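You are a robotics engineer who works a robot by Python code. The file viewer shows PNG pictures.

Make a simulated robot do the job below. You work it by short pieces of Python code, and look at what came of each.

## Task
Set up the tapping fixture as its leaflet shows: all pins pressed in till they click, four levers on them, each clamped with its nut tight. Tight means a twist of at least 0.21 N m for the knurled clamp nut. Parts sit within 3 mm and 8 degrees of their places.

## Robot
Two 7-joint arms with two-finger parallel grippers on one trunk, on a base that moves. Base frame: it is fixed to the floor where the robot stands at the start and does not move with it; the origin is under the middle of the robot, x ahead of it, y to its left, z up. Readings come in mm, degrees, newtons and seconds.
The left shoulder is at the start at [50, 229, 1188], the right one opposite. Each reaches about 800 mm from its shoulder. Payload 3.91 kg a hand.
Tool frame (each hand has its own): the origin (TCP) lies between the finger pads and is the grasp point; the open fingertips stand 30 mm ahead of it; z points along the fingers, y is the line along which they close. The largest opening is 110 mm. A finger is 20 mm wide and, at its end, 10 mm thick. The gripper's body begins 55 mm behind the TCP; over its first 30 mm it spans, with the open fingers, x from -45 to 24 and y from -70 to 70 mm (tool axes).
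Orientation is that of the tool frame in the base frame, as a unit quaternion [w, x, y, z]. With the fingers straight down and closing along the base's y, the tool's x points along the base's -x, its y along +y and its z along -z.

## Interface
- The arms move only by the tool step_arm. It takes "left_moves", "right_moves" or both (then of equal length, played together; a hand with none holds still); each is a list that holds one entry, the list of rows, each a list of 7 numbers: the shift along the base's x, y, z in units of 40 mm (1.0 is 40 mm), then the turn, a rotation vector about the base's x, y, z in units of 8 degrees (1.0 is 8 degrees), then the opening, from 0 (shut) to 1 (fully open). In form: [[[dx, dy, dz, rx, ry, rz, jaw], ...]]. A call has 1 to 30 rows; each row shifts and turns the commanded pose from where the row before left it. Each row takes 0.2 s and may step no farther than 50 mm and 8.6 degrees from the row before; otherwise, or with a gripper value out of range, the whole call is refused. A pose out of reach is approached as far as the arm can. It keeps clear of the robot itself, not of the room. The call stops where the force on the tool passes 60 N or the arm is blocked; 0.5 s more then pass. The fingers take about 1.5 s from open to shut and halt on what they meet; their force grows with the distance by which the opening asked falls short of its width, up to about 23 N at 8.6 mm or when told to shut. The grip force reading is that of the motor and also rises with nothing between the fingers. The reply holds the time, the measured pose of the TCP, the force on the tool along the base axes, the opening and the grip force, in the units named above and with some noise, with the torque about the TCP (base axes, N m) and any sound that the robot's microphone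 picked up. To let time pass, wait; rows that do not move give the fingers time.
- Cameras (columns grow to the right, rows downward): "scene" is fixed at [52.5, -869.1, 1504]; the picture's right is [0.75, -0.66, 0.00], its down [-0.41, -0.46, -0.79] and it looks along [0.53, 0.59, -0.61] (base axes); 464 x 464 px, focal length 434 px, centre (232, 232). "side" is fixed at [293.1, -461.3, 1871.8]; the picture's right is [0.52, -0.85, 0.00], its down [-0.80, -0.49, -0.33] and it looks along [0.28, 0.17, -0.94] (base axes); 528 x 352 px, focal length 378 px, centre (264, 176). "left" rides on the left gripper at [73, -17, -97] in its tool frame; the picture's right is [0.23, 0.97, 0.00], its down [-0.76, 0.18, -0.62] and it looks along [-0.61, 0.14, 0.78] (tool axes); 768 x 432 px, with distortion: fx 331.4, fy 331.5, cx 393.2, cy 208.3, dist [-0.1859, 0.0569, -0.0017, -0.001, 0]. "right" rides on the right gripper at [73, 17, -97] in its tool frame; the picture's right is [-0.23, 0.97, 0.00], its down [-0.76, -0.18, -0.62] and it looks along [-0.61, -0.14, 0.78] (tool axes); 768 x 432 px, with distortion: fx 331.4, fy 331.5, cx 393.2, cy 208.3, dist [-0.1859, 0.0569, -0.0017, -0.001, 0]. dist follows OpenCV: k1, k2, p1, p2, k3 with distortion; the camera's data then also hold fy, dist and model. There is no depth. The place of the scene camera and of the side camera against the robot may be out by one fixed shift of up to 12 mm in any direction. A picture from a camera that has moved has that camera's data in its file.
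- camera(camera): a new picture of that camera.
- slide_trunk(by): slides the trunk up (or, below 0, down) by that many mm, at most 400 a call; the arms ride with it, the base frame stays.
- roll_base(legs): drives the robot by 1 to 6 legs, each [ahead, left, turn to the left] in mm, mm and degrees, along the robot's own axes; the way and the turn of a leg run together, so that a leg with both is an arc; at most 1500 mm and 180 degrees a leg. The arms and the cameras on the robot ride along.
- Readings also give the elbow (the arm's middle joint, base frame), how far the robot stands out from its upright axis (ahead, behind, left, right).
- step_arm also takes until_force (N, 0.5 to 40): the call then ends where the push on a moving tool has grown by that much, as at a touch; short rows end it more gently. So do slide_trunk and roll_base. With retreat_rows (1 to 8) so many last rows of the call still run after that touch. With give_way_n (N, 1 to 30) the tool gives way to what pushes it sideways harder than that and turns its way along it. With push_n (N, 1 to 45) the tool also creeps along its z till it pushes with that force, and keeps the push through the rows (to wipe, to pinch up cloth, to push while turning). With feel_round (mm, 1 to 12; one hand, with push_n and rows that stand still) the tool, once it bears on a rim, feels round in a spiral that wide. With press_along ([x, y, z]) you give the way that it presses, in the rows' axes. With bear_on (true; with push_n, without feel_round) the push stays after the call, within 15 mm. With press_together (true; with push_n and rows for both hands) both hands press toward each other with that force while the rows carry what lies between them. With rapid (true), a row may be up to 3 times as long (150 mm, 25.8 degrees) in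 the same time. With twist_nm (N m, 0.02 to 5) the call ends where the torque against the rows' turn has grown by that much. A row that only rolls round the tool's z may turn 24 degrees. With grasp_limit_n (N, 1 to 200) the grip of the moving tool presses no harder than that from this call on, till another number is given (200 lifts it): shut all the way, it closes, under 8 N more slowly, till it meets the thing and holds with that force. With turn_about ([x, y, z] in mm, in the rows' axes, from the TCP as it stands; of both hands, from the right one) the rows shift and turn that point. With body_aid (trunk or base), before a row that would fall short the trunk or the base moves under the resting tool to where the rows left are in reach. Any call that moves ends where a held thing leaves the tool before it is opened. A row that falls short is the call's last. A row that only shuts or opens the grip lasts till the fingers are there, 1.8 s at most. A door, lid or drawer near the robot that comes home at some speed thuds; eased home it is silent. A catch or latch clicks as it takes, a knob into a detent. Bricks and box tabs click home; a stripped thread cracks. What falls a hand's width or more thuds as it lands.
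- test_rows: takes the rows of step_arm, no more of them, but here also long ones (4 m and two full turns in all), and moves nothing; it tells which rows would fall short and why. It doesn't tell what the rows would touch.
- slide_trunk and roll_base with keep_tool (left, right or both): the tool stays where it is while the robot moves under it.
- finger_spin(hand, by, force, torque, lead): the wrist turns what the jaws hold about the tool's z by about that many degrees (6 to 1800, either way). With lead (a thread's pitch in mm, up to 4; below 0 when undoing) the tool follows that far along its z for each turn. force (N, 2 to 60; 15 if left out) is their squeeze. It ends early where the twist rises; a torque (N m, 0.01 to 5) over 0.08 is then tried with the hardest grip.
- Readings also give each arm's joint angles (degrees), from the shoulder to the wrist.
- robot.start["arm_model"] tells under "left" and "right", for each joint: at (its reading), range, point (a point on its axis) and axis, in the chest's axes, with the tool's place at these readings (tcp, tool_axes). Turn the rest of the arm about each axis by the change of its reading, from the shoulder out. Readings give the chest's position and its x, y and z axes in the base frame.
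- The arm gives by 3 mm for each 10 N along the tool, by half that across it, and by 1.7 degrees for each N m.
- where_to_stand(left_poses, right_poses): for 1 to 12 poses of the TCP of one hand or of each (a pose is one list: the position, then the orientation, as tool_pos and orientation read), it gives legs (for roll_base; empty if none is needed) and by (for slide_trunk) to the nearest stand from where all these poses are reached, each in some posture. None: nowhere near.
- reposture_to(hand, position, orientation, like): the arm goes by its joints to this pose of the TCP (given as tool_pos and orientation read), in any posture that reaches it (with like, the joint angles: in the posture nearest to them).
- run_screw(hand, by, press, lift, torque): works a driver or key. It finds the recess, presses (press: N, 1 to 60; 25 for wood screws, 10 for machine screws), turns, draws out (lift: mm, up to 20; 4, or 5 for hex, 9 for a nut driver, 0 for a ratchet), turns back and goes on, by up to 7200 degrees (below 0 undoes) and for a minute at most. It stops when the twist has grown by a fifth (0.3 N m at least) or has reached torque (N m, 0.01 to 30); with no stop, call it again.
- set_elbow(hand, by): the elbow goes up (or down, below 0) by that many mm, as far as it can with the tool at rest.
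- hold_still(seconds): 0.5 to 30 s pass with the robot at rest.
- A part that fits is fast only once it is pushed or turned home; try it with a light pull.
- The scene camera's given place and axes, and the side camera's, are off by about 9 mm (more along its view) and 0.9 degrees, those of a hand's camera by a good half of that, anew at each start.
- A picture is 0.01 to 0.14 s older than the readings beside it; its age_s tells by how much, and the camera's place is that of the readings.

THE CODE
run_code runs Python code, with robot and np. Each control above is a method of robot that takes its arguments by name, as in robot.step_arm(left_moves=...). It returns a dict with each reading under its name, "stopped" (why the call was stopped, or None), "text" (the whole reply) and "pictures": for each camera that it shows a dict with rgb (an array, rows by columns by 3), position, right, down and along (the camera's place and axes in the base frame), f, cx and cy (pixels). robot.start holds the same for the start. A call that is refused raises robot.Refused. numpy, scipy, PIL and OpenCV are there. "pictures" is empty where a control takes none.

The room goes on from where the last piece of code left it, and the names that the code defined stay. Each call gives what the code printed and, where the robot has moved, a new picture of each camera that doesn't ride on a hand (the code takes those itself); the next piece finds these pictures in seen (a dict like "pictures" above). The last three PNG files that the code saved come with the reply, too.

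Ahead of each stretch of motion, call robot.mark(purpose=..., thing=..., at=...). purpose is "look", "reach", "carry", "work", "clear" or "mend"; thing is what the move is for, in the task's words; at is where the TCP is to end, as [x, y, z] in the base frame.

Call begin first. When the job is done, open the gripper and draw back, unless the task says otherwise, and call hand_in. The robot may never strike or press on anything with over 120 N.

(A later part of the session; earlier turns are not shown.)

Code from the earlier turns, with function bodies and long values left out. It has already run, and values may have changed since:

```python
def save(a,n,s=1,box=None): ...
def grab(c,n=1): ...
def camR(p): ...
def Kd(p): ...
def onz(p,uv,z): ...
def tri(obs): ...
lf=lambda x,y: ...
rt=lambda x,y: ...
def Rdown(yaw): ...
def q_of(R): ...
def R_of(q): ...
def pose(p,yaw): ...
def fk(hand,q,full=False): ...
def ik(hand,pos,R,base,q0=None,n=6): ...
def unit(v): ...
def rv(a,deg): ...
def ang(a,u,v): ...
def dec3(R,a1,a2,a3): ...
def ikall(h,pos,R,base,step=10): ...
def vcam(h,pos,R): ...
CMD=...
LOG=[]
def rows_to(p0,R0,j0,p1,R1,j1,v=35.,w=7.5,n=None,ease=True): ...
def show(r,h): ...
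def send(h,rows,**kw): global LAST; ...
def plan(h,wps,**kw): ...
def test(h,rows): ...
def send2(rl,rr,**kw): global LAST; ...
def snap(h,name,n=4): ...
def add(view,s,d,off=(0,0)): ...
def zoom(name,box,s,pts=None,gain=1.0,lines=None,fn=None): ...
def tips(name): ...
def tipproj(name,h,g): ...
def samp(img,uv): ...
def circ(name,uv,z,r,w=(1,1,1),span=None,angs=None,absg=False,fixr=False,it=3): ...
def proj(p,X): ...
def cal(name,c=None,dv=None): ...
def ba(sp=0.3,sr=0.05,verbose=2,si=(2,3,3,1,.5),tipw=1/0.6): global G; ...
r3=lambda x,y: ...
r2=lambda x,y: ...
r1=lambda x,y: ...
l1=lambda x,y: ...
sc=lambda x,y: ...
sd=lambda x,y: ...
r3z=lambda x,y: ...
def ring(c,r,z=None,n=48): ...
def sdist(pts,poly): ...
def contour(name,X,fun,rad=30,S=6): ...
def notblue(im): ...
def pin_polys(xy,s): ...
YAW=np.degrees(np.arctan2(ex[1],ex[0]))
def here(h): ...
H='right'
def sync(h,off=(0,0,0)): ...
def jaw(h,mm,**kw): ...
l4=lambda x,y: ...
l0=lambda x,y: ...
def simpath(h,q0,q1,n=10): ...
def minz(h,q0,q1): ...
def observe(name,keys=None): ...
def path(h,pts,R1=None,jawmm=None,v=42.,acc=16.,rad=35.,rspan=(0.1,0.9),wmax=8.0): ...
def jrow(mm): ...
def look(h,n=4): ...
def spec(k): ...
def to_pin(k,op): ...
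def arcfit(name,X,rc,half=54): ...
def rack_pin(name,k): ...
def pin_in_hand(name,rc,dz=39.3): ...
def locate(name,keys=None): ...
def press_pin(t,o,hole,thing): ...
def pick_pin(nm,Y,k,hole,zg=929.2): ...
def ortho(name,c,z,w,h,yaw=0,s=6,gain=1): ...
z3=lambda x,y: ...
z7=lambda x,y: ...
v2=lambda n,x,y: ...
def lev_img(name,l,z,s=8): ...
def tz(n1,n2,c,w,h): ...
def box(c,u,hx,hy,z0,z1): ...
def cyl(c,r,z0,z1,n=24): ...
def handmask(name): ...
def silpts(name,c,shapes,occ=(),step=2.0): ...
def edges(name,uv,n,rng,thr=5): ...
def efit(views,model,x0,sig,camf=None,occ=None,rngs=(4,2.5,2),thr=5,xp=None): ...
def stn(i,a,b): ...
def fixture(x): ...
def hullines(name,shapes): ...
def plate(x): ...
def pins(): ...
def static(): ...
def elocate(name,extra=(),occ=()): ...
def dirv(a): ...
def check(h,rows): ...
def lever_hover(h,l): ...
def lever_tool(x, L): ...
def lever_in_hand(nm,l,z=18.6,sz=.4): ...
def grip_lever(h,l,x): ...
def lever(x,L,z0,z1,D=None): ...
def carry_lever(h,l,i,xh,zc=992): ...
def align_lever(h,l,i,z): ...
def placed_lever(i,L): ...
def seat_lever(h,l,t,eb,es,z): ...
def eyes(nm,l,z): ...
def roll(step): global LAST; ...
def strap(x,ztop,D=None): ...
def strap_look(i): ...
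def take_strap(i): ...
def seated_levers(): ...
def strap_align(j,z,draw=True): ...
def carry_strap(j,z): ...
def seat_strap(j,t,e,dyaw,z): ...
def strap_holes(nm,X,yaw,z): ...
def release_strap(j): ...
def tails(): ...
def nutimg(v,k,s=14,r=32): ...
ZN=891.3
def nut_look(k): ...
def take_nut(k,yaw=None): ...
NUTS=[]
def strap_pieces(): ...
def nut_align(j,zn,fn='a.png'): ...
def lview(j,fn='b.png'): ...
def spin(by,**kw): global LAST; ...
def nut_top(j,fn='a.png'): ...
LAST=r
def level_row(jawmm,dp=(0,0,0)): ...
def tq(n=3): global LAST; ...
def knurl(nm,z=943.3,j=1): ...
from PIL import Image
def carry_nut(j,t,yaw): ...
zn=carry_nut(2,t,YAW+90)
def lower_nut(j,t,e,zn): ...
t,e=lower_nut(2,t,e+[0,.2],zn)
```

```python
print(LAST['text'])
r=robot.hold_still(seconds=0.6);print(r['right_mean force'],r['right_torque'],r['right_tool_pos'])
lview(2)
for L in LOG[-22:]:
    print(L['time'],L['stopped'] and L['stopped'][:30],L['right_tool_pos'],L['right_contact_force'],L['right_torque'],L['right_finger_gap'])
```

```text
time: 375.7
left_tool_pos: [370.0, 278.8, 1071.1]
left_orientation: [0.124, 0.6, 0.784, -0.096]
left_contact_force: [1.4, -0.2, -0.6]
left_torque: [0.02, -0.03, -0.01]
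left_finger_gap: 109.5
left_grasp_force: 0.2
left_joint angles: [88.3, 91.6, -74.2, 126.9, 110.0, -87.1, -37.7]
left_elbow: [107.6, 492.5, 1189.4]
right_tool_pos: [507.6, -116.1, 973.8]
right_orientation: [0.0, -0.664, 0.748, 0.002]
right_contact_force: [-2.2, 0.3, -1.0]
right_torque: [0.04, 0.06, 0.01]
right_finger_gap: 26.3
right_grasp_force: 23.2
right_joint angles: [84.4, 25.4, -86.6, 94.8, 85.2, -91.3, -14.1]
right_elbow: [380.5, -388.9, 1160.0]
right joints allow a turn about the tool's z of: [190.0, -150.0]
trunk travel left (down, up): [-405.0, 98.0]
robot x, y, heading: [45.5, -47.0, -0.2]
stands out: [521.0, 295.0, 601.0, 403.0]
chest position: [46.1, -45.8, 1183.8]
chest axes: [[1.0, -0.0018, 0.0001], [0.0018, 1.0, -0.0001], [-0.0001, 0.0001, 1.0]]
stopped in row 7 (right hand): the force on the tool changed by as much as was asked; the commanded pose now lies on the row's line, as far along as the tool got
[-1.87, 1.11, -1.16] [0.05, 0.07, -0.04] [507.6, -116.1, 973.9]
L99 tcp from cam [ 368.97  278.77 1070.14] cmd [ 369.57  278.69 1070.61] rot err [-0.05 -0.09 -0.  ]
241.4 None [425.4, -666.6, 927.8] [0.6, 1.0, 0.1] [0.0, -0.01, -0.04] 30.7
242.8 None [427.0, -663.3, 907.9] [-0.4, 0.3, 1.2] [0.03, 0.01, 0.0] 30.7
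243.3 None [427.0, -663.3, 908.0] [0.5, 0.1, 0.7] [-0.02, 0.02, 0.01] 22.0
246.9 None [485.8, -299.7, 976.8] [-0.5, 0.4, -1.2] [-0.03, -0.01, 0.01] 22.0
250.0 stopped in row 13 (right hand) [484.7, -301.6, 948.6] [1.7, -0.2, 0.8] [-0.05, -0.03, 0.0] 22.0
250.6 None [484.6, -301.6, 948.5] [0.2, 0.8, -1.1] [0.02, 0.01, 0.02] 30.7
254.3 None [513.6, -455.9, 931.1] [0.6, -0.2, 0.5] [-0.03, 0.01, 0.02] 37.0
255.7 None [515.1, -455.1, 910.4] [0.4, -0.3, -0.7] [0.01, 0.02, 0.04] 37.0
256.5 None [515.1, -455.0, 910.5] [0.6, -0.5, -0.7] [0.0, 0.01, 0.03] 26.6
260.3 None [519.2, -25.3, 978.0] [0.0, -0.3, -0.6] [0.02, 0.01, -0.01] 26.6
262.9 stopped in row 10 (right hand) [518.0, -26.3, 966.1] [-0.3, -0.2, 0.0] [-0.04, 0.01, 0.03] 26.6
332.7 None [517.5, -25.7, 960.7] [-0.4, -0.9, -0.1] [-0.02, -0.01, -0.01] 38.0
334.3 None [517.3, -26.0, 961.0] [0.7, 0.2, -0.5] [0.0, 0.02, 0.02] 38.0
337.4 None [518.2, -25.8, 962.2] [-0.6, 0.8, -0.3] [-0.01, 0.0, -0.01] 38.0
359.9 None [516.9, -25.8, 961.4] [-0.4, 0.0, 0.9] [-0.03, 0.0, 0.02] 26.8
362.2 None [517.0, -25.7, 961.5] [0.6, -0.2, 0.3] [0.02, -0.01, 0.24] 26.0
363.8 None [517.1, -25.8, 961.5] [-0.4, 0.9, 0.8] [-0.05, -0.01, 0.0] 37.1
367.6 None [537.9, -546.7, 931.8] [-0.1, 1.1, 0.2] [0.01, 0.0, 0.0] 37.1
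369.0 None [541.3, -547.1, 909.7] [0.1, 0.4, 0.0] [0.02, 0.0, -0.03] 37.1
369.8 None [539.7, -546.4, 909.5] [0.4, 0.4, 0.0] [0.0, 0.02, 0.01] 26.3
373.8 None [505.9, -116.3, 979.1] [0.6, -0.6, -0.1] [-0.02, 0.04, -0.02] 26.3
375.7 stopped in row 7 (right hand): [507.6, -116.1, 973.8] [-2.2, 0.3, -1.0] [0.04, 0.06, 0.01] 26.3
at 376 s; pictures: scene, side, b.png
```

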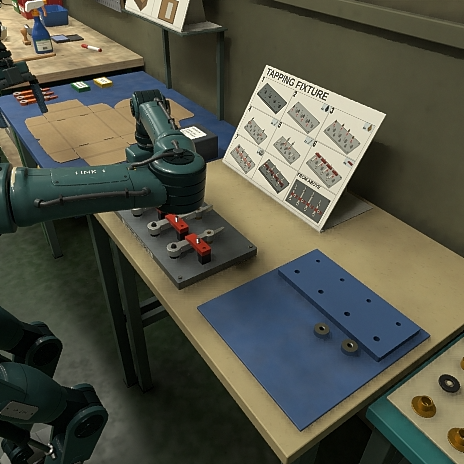

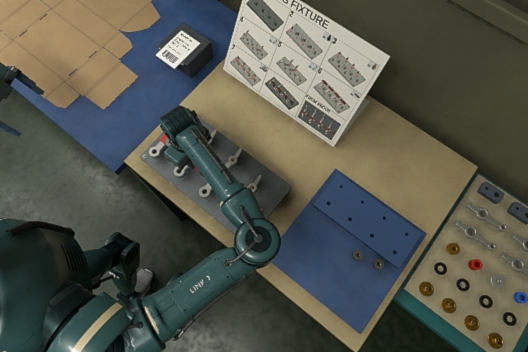

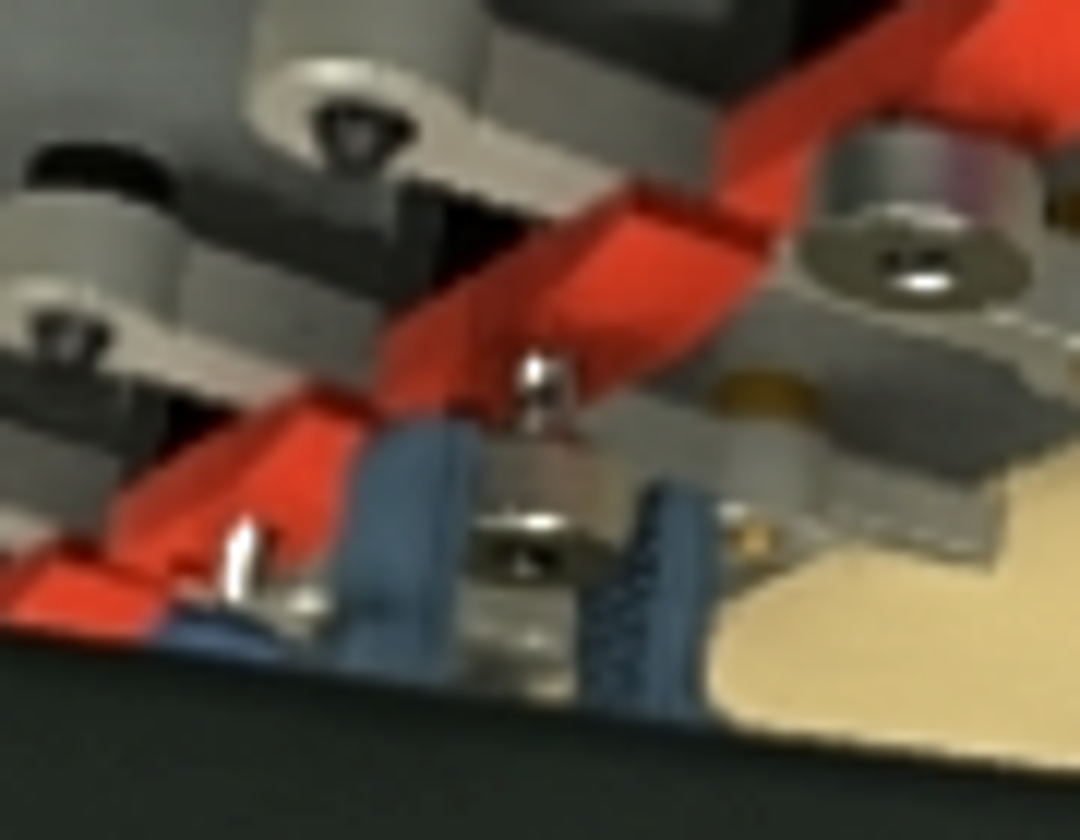

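```python
CMD[H]['p']=t.copy()
r=send(H,[[-.6/40,.35/40,-.8/40,0,0,0,0]]+[[0,0,-1.6/40,0,0,0,0]]*7,until_force=5)
sync(H); t,e=nut_align(2,zn); lview(2); print('nut bottom',t[2]-zn-15.7)
```

```text
t 378.3 stop: stopped in row 8 (right hand): the force on the tool changed by as much as was asked; the commanded pose now lies on the row's line, as far along as the tool got | right [506.9, -116.4, 966.7] ypr [83.2 -0.2  0.2] F [-2.1, 1.7, 0.6] T [0.03, 0.06, 0.0] gap 26.3 grip 22.7 q [ 84.  25. -87.  95.  84. -91. -14.]
    right joints allow a turn about the tool's z of : [190.0, -150.0]
    stopped in row 8 (right hand) : the force on the tool changed by as much as was asked; the commanded pose now lies on the row's line, as far along as the tool got
R100 tcp from cam [ 507.69 -117.15  967.7 ] cmd [ 507.29 -116.77  967.2 ] rot err [-0.09 -0.09  0.  ]
R100 true tcp [ 505.88 -116.35  966.87] dv [-1.81  0.8  -0.83 -0.3  -0.29 -0.11] n 290 res 0.34 sd [0.05 0.09 0.06]
nut-tcp [-0.21 -1.3 ] r 13.43 0.06 nut err [-0.95  0.29] tcp err [-0.74  1.59]
L101 tcp from cam [ 368.76  278.86 1070.05] cmd [ 369.57  278.69 1070.61] rot err [-0.06 -0.07  0.  ]
nut bottom 933.8513493132965
at 378 s; pictures: scene, side, a.png, b.png
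```

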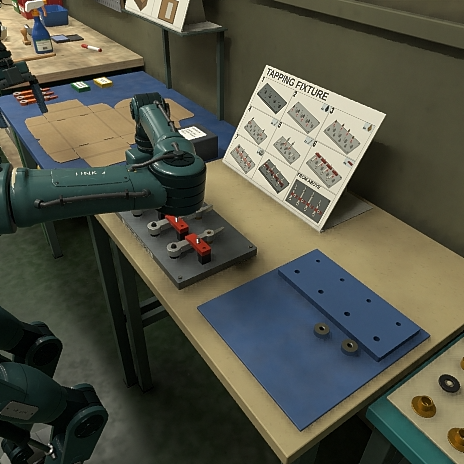

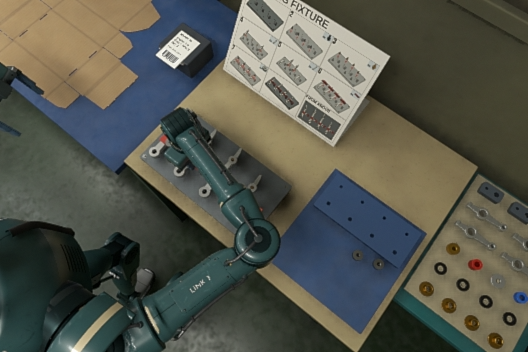

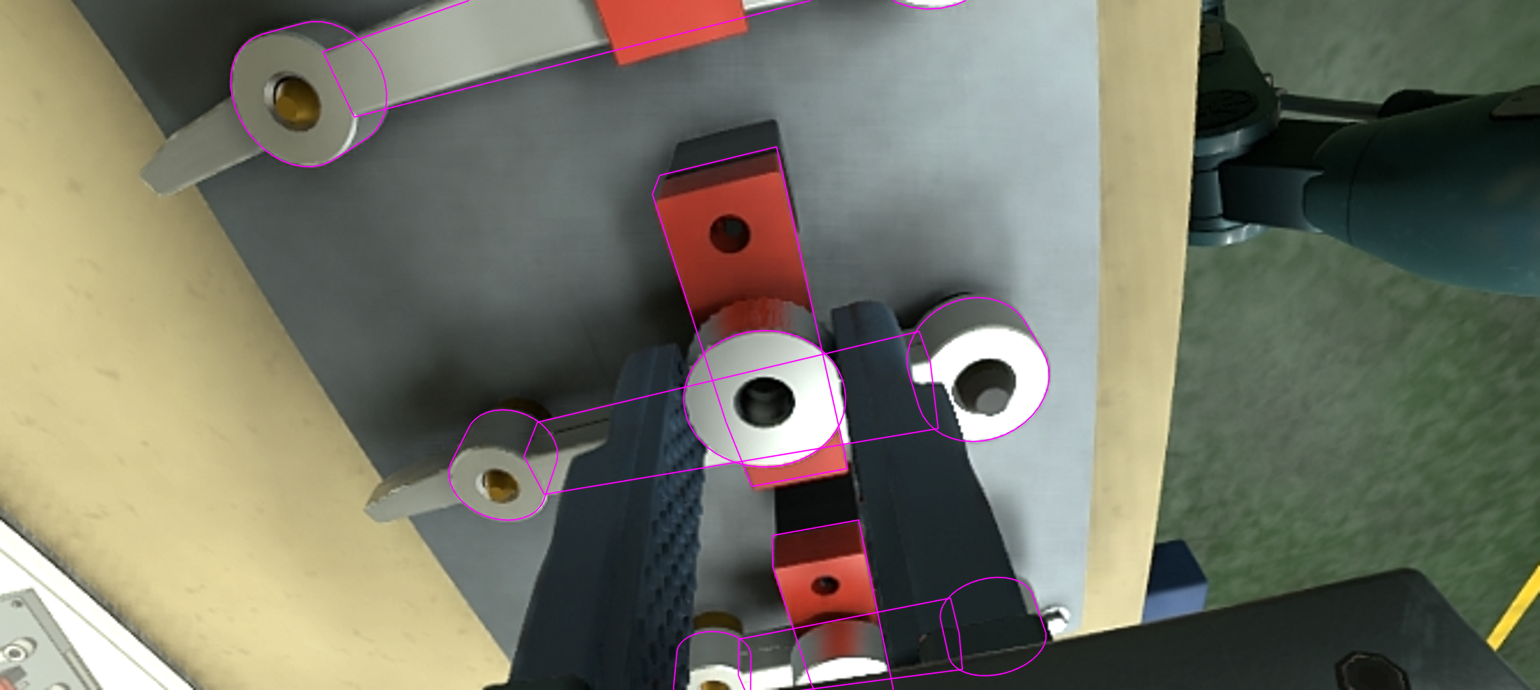

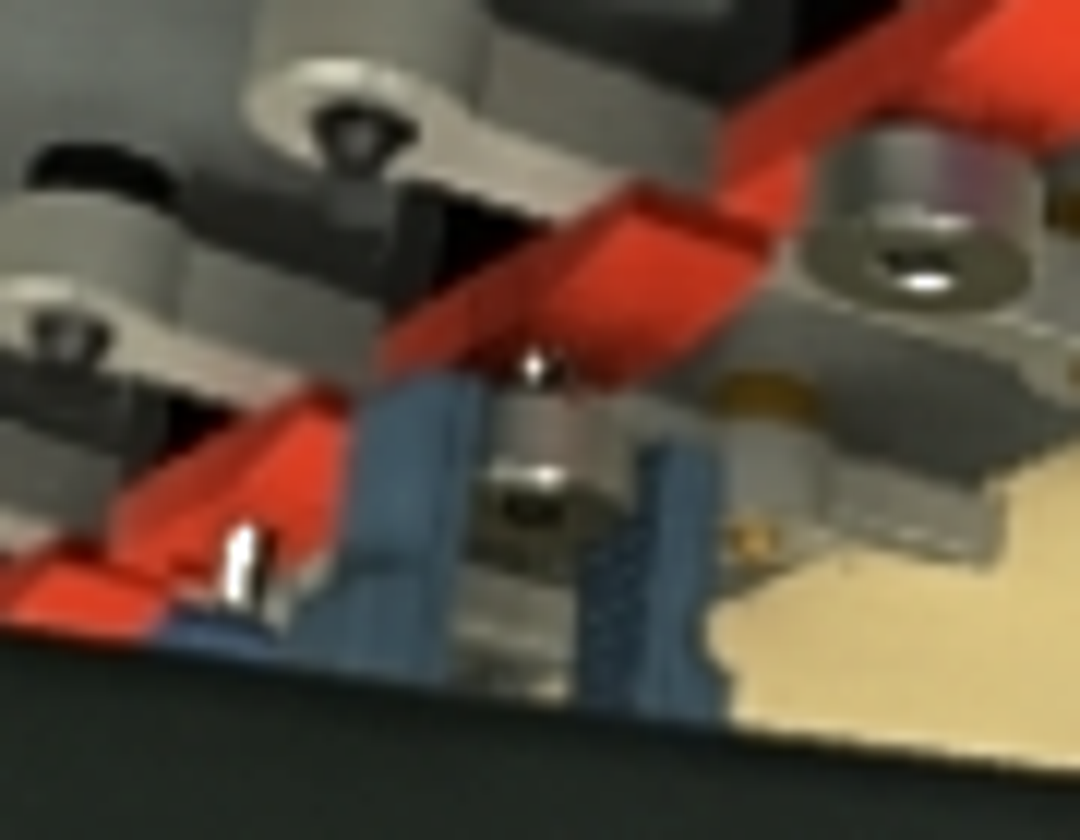

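```python
robot.mark(purpose='work',thing='knurled clamp nut',at=[*stn(2,44,-28)[:2],961])
r=spin(1800,torque=0.3); print(r['text'])
sync(H); nut_top(2); lview(2)
```

```text
t 444.1 stop: the twist at the wrist rose to the torque asked for | right [507.1, -115.8, 962.5] ypr [162.9   0.6   0.1] F [0.6, -0.6, -0.3] T [0.01, -0.02, -0.01] gap 41.3 grip 0.0 q [  73.   24.  -74.   95.   74. -100.  -95.]
    left_mean force : [0.0, 0.19, -0.1]
    right_mean force : [-0.26, 0.39, 0.19]
    fingers rolled : 1479.0
    strokes : 12
time: 444.1
left_tool_pos: [370.2, 278.7, 1071.1]
left_orientation: [0.123, 0.601, 0.784, -0.096]
left_contact_force: [0.2, 1.1, 0.4]
left_mean force: [0.0, 0.19, -0.1]
left_torque: [-0.02, 0.0, 0.01]
left_finger_gap: 109.5
left_grasp_force: 0.0
left_joint angles: [88.3, 91.6, -74.2, 126.9, 109.9, -87.1, -37.7]
left_elbow: [107.6, 492.5, 1189.4]
right_tool_pos: [507.1, -115.8, 962.5]
right_orientation: [0.002, 0.989, -0.149, 0.005]
right_contact_force: [0.6, -0.6, -0.3]
right_mean force: [-0.26, 0.39, 0.19]
right_torque: [0.01, -0.02, -0.01]
right_finger_gap: 41.3
right_grasp_force: 0.0
right_joint angles: [72.7, 23.8, -73.6, 95.2, 74.2, -100.4, -95.2]
right_elbow: [374.2, -380.8, 1107.6]
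trunk travel left (down, up): [-405.0, 98.0]
robot x, y, heading: [45.5, -47.0, -0.2]
stands out: [553.0, 295.0, 601.0, 402.0]
chest position: [46.2, -45.9, 1183.8]
chest axes: [[1.0, -0.0018, 0.0], [0.0018, 1.0, 0.0], [0.0, 0.0, 1.0]]
fingers rolled: 1479.0
strokes: 12
stopped: the twist at the wrist rose to the torque asked for
R102 tcp from cam [ 506.55 -118.01  962.09] cmd [ 506.83 -116.91  962.3 ] rot err [-0.02 -0.04 -0.06]
R102 true tcp [ 506.92 -117.8   962.35] dv [ 0.37  0.21  0.25  0.03 -0.2  -0.01] n 669 res 0.35 sd [0.04 0.02 0.02]
nut top z 944.46 (seated 943.3) r 13.62 0.14 tcp err [0.3  0.15] tcp z 962.35
L103 tcp from cam [ 369.05  278.68 1070.12] cmd [ 369.57  278.69 1070.61] rot err [-0.04 -0.07 -0.01]
at 444 s; pictures: scene, side, a.png, b.png
```

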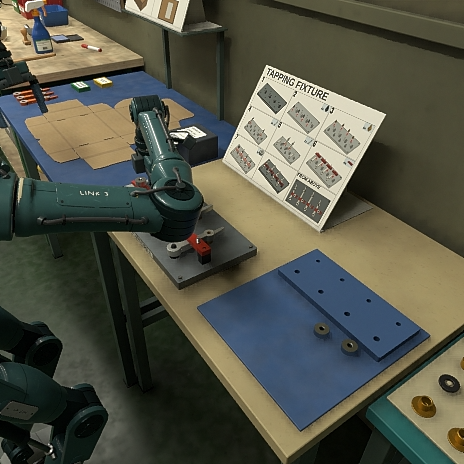

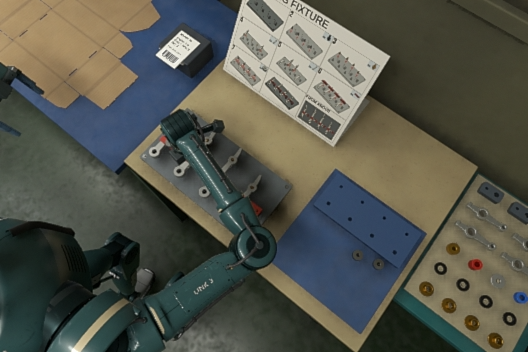

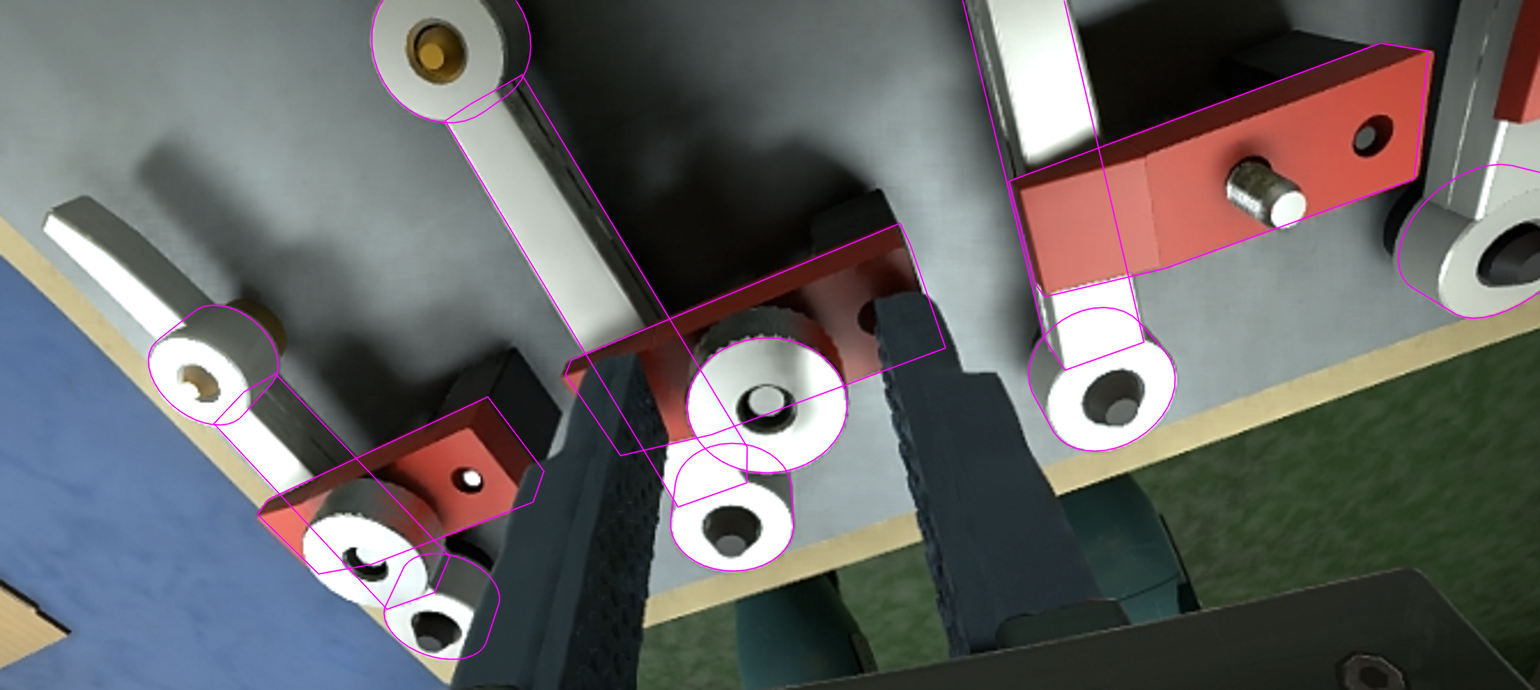

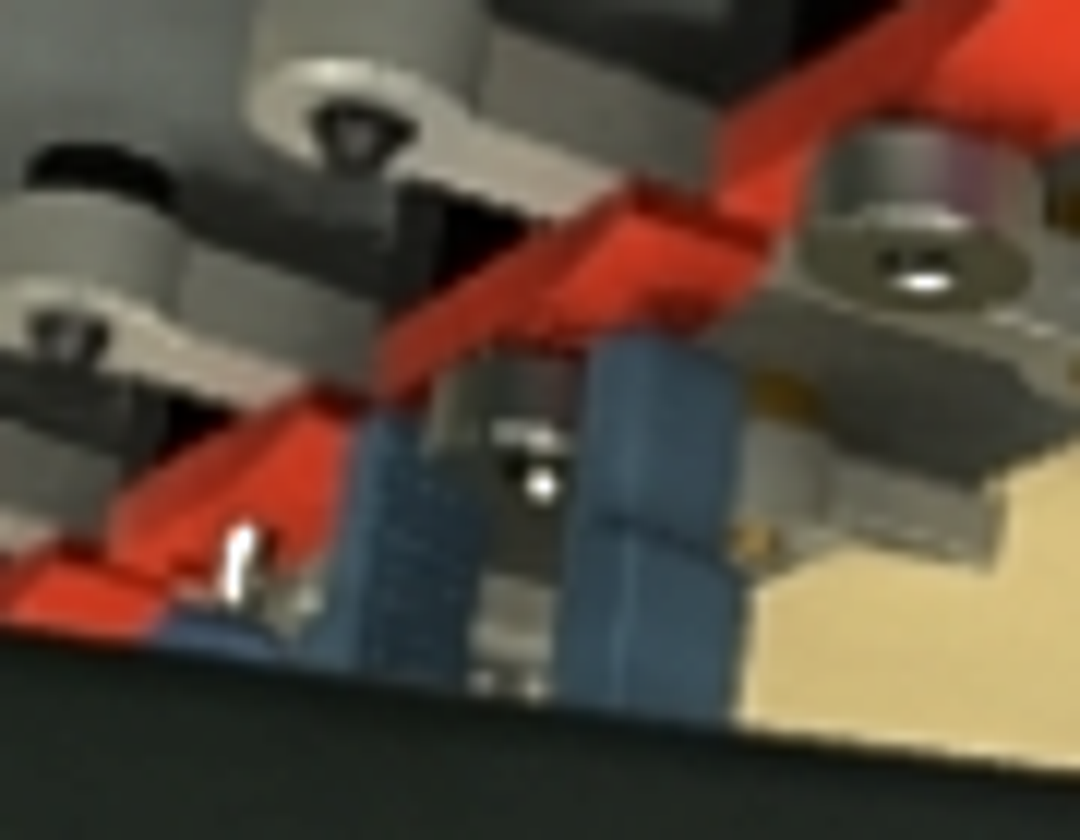

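```python
nm='R102';c=cal(nm)
for j,px in ((2,(767,400)),(3,(1288,209))):
    u0=np.array(px)/2.3+[60,0]
    u,X,r,e=circ(nm,u0,939.3,3.0,absg=True,span=1.0,it=3);print('stud',j,X,r,e,'model',stn(j,44,-28),(X-stn(j,44,-28))[:2])
    if j==2: S2=X
a0=np.degrees(np.arctan2(*(c['position']-S2)[1::-1]))
for j in (2,1):
  g=stn(j,44,-28)
  for z in (942.3,943.3,944.3):
    u,X,r,e=circ(nm,proj(c,np.r_[g[:2],z])[0],z,13.6,absg=True,span=2,it=3);print(j,z,(X-g)[:2],round(r,2),round(e,2))
zoom(nm,(170,100,470,290),5,gain=1.0,fn='a.png');
```

```text
stud 2 [ 505.3 -117.2  939.3] 3.213438113056217 0.07556388601918229 model [ 506.62 -117.94  891.64] [-1.32  0.74]
stud 3 [ 494.16 -210.33  939.3 ] 3.0894472205553636 0.032787546164435355 model [ 495.73 -209.28  891.58] [-1.57 -1.05]
2 942.3 [-1.28  0.69] 13.79 0.1
2 943.3 [-0.71  0.37] 13.66 0.1
2 944.3 [-0.14  0.06] 13.54 0.1
1 942.3 [-1.36  2.44] 13.75 0.05
1 943.3 [-0.91  1.29] 13.64 0.08
1 944.3 [-0.45  0.13] 13.52 0.08
at 444 s; pictures: a.png
```

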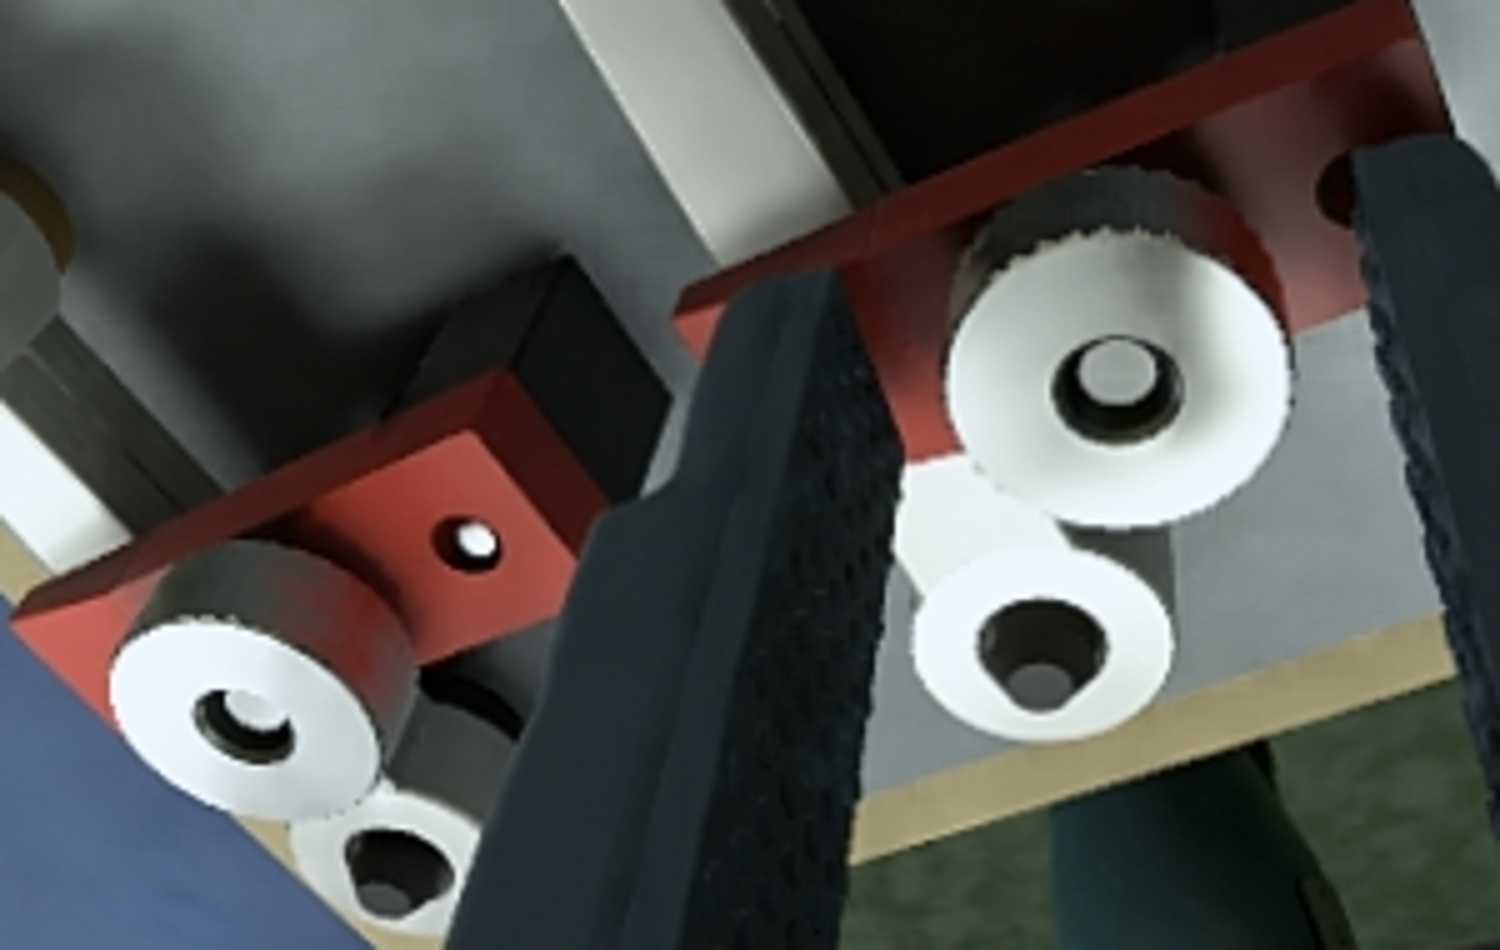

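```python
g=stn(2,44,-28)
A=zoom('R102',(345,118,445,218),7,lines=[ring(g,14,927.6),ring(g,13.5,944.4)],gain=1.8)
n2=np.array([539.31,-547.97,891.3])
B=zoom('R96',(343,115,443,215),7,lines=[ring(n2,14,891.3-16.8),ring(n2,13.5,891.3)],gain=2.2)
Image.fromarray(np.hstack([A,B])).save('a.png')
A=zoom('R102',(345,118,445,218),7,gain=1.8);B=zoom('R96',(343,115,443,215),7,gain=2.2)
Image.fromarray(np.hstack([A,B])).save('b.png')
```

```text
at 444 s; pictures: a.png, b.png
```

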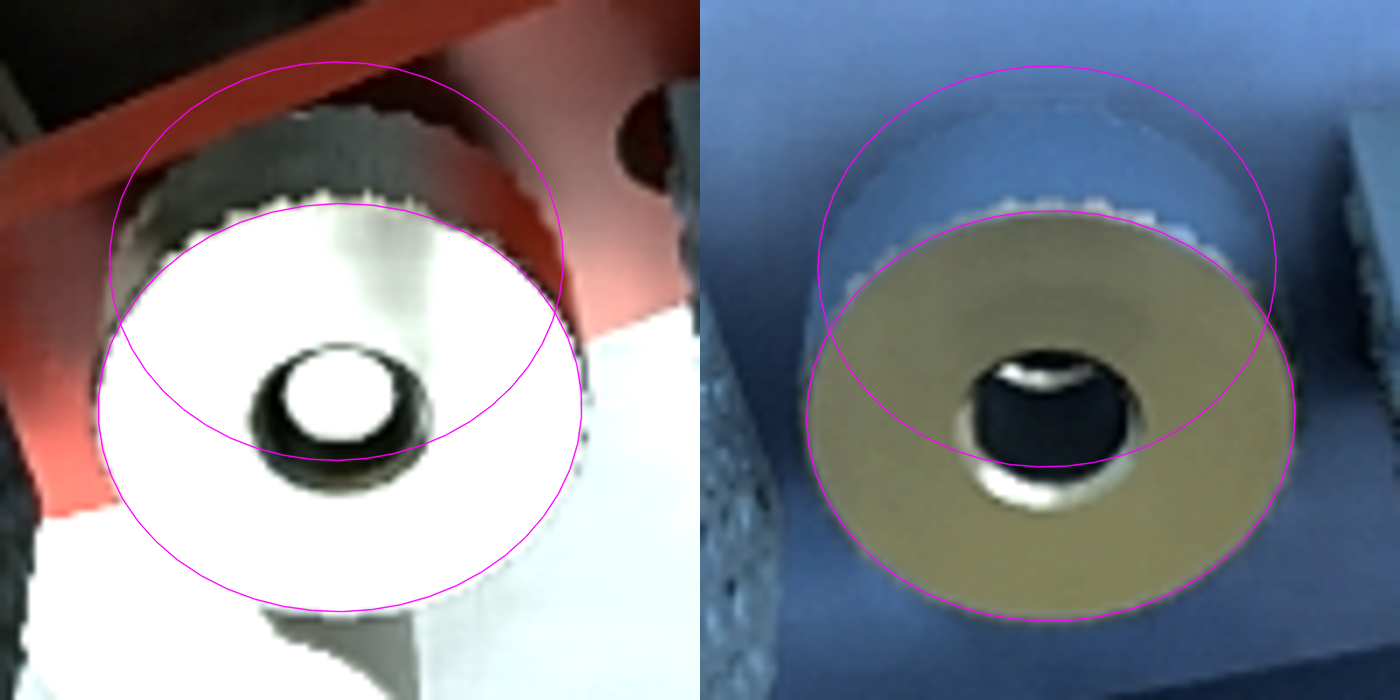

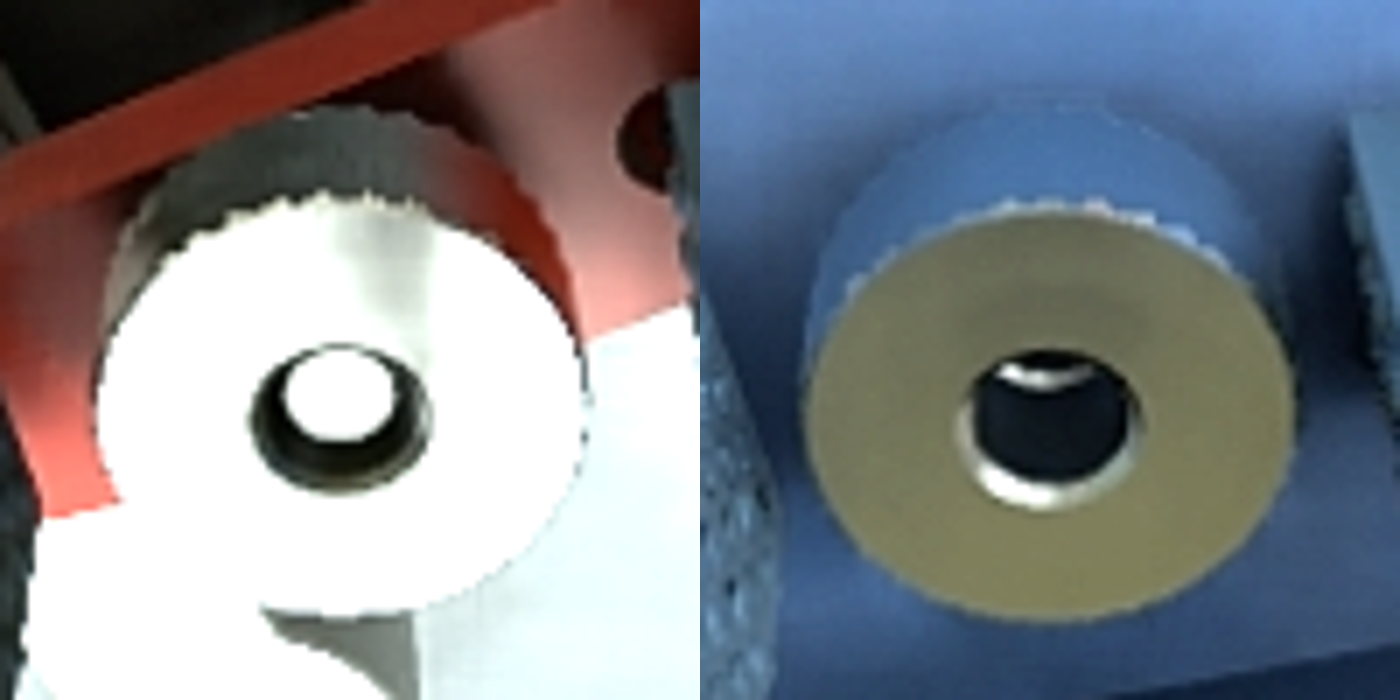

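```python
NUTS.append(cyl(stn(2,44,-28),14.5,927.6,944))
t,d=take_nut('N3',YAW+15)
```

```text
t 449.3 stop: None | right [526.9, -604.2, 932.0] ypr [8.5 0.3 0. ] F [0.2, -0.5, 0.0] T [-0.03, 0.03, -0.01] gap 37.1 grip 0.1 q [ 64.  64. -61.  60.  78. -90. -16.]
    right joints allow a turn about the tool's z of : [190.0, -150.0]
R104 tcp from cam [ 527.57 -605.    931.12] cmd [ 528.11 -604.31  932.  ] rot err [-0.08  0.38  0.29]
R104 ['N4', 'Hk1', 'Hk3', 'Hk4'] true tcp [ 527.61 -605.85  931.35] dv [ 0.05 -0.84  0.23 -0.02  0.    0.01] max px 0.33899999999999997
nut [ 528.34 -604.16  891.3 ] 13.51 0.04 was [ 528.11 -604.31  891.22]
t 450.8 stop: None | right [528.3, -602.3, 908.7] ypr [ 8.6  0.4 -0.1] F [-0.1, -0.1, 0.3] T [-0.03, 0.01, 0.05] gap 37.1 grip 0.2 q [ 62.  64. -61.  59.  78. -87. -16.]
    right joints allow a turn about the tool's z of : [190.0, -150.0]
R105 tcp from cam [ 527.15 -604.43  909.39] cmd [ 528.34 -604.16  909.1 ] rot err [0.01 0.4  0.38]
R105 ['N4', 'Hk3', 'Hk4'] true tcp [ 527.54 -604.18  909.51] dv [ 0.39  0.25  0.12 -0.01 -0.    0.05] max px 0.32849999999999996
nut [ 528.17 -604.13  891.3 ] 13.62 0.06 was [ 528.11 -604.31  891.22]
off [0.63 0.06]
at 451 s; pictures: scene, side, a.png
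```

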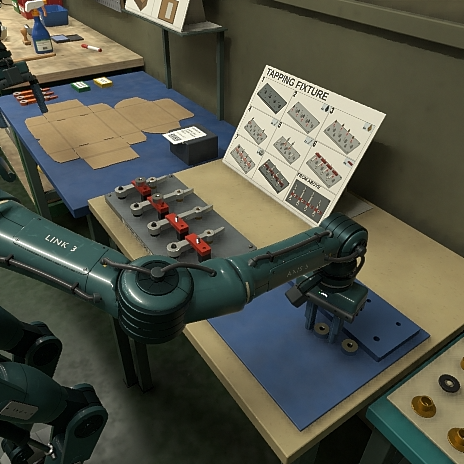

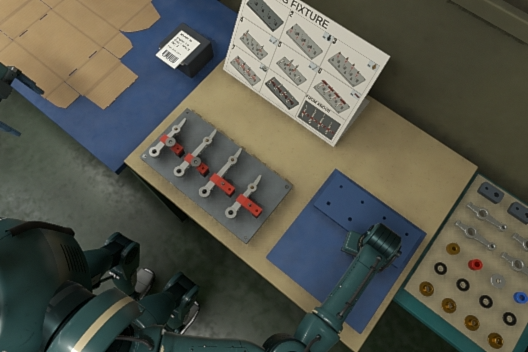

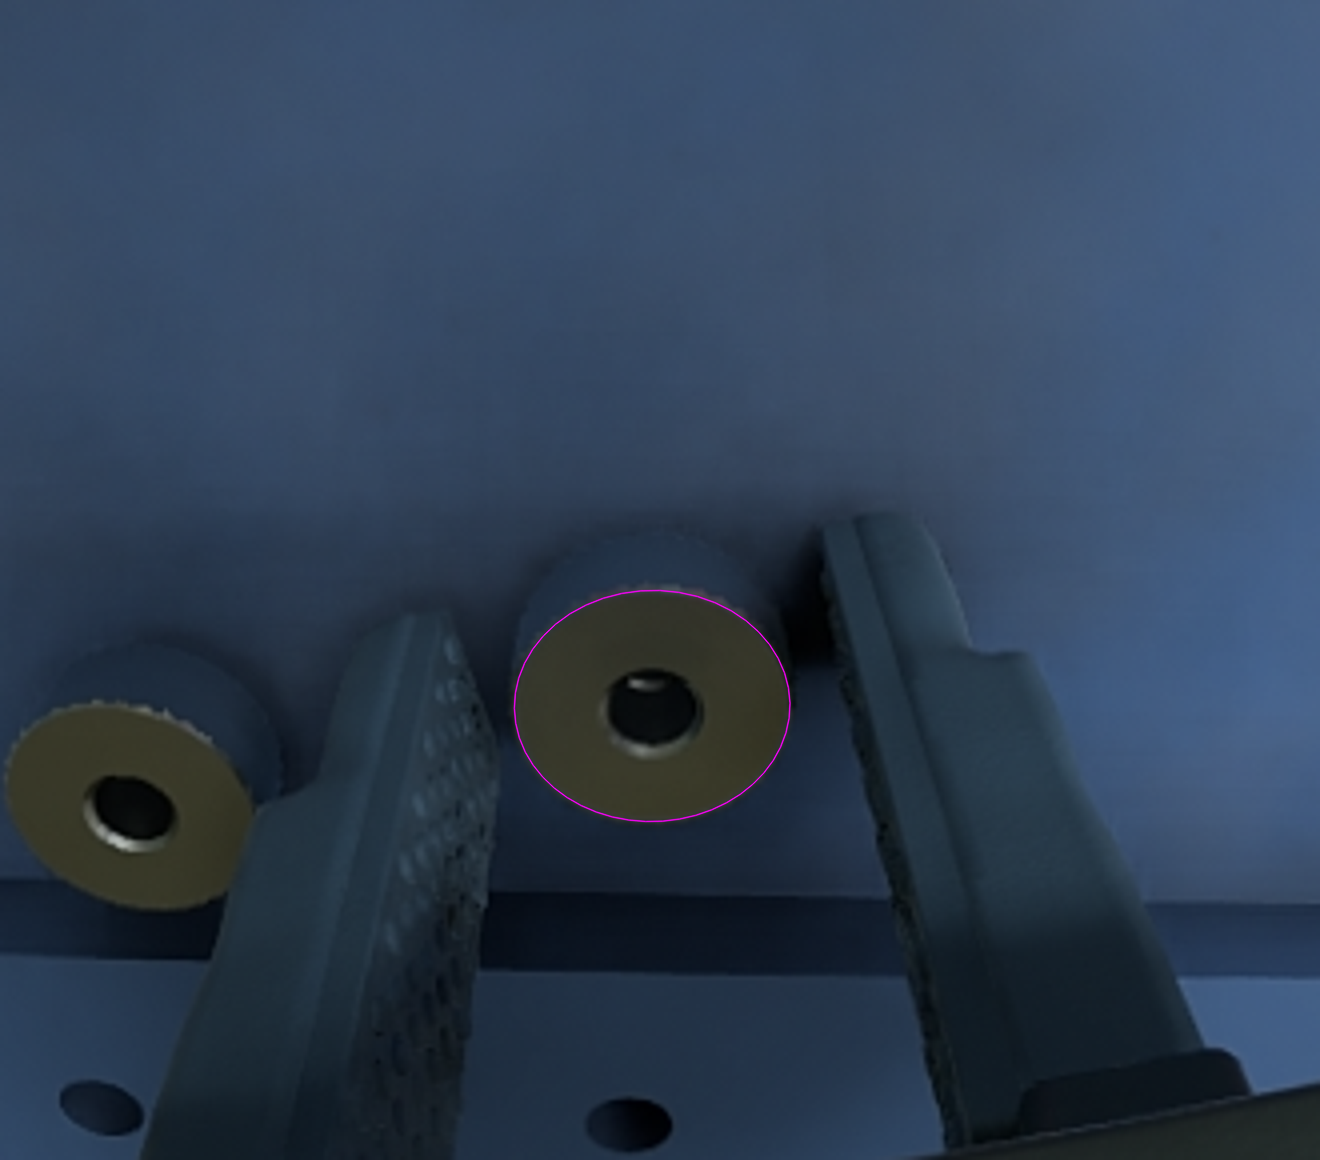

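```python
print(LAST['right_elbow'])
zn=carry_nut(3,t,68)
t,e=nut_align(3,zn);print(LAST['right_elbow'],zn)
```

```text
[234.7, -547.4, 1120.9]
t 451.6 stop: None | right [528.4, -602.1, 908.7] ypr [8.5 0.1 0. ] F [-0.2, -0.7, 1.3] T [0.0, 0.03, 0.0] gap 26.9 grip 22.8 q [ 62.  64. -61.  59.  78. -87. -16.]
    left_mean force : [0.11, -0.06, 0.07]
    right_mean force : [0.21, -0.4, -0.04]
    right joints allow a turn about the tool's z of : [190.0, -150.0]
t 455.4 stop: None | right [495.5, -208.0, 978.1] ypr [68.2 -0.1 -0.1] F [0.5, 0.2, -0.6] T [-0.01, -0.01, 0.01] gap 26.9 grip 23.0 q [  74.   40.  -72.  104.   80. -100.   -7.]
    right joints allow a turn about the tool's z of : [180.0, -160.0]
R106 tcp from cam [ 495.12 -207.74  978.34] cmd [ 495.73 -209.28  978.  ] rot err [-0.06 -0.01  0.19]
R106 true tcp [ 494.62 -208.    979.  ] dv [-0.5  -0.26  0.66 -0.22 -0.79 -0.27] n 369 res 0.36 sd [0.08 0.05 0.07]
nut-tcp [0.5  0.73] r 13.59 0.09 nut err [-0.61  2.01] tcp err [-1.11  1.27]
[338.1, -459.0, 1120.2] 18.209036198036756
at 455 s; pictures: scene, side, a.png
```

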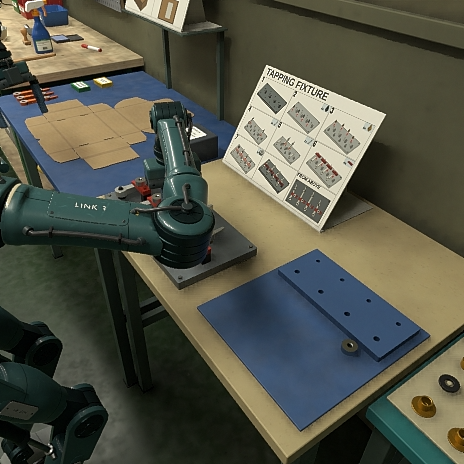

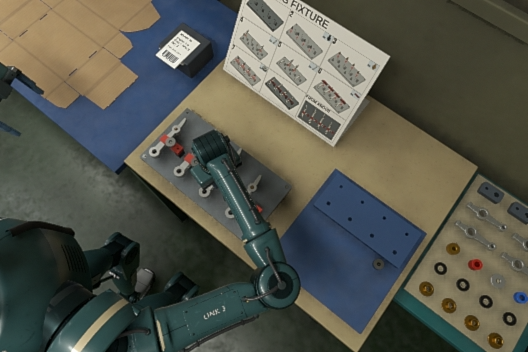

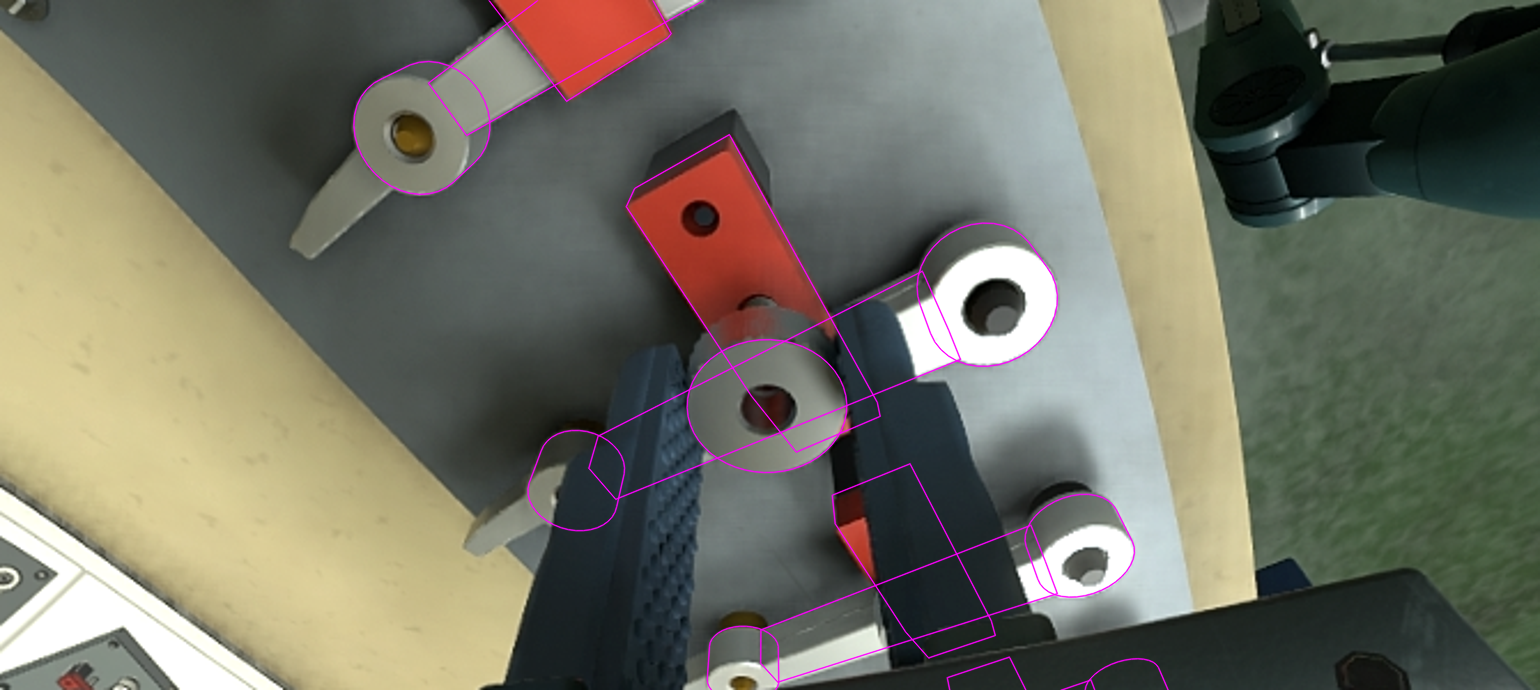

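```python
def lower_nut(j,t,e,zn):
    CMD[H]['p']=t.copy()
    r=send(H,[[-e[0]/40,-e[1]/40,-1/40,0,0,0,0]]+[[0,0,-1.6/40,0,0,0,0]]*10,until_force=6)
    sync(H);t,e=nut_align(j,zn);print('nut top',t[2]-zn,'(nut 2 on thread: 949.5)')
    return t,e
t,e=lower_nut(3,t,e-[-.8,.5],zn)
```

```text
t 458.1 stop: stopped in row 11 (right hand): the force on the tool changed by as much as was asked; the commanded pose now lies on the row's line, as far along as the tool got | right [495.5, -209.8, 966.6] ypr [68.2 -0.3 -0. ] F [0.1, 0.7, 2.1] T [0.0, -0.01, 0.02] gap 26.8 grip 22.8 q [ 73.  40. -73. 104.  78. -98.  -7.]
    right joints allow a turn about the tool's z of : [180.0, -160.0]
    stopped in row 11 (right hand) : the force on the tool changed by as much as was asked; the commanded pose now lies on the row's line, as far along as the tool got
R107 tcp from cam [ 494.45 -209.72  966.01] cmd [ 494.98 -209.76  966.31] rot err [-0.05  0.07 -0.01]
R107 true tcp [ 494.34 -209.9   967.  ] dv [-0.11 -0.17  0.98 -0.15 -0.86 -0.17] n 389 res 0.43 sd [0.08 0.04 0.07]
nut-tcp [0.76 0.86] r 13.68 0.08 nut err [-0.63  0.24] tcp err [-1.39 -0.62]
nut top 948.7892793503587 (nut 2 on thread: 949.5)
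at 458 s; pictures: scene, side, a.png
```

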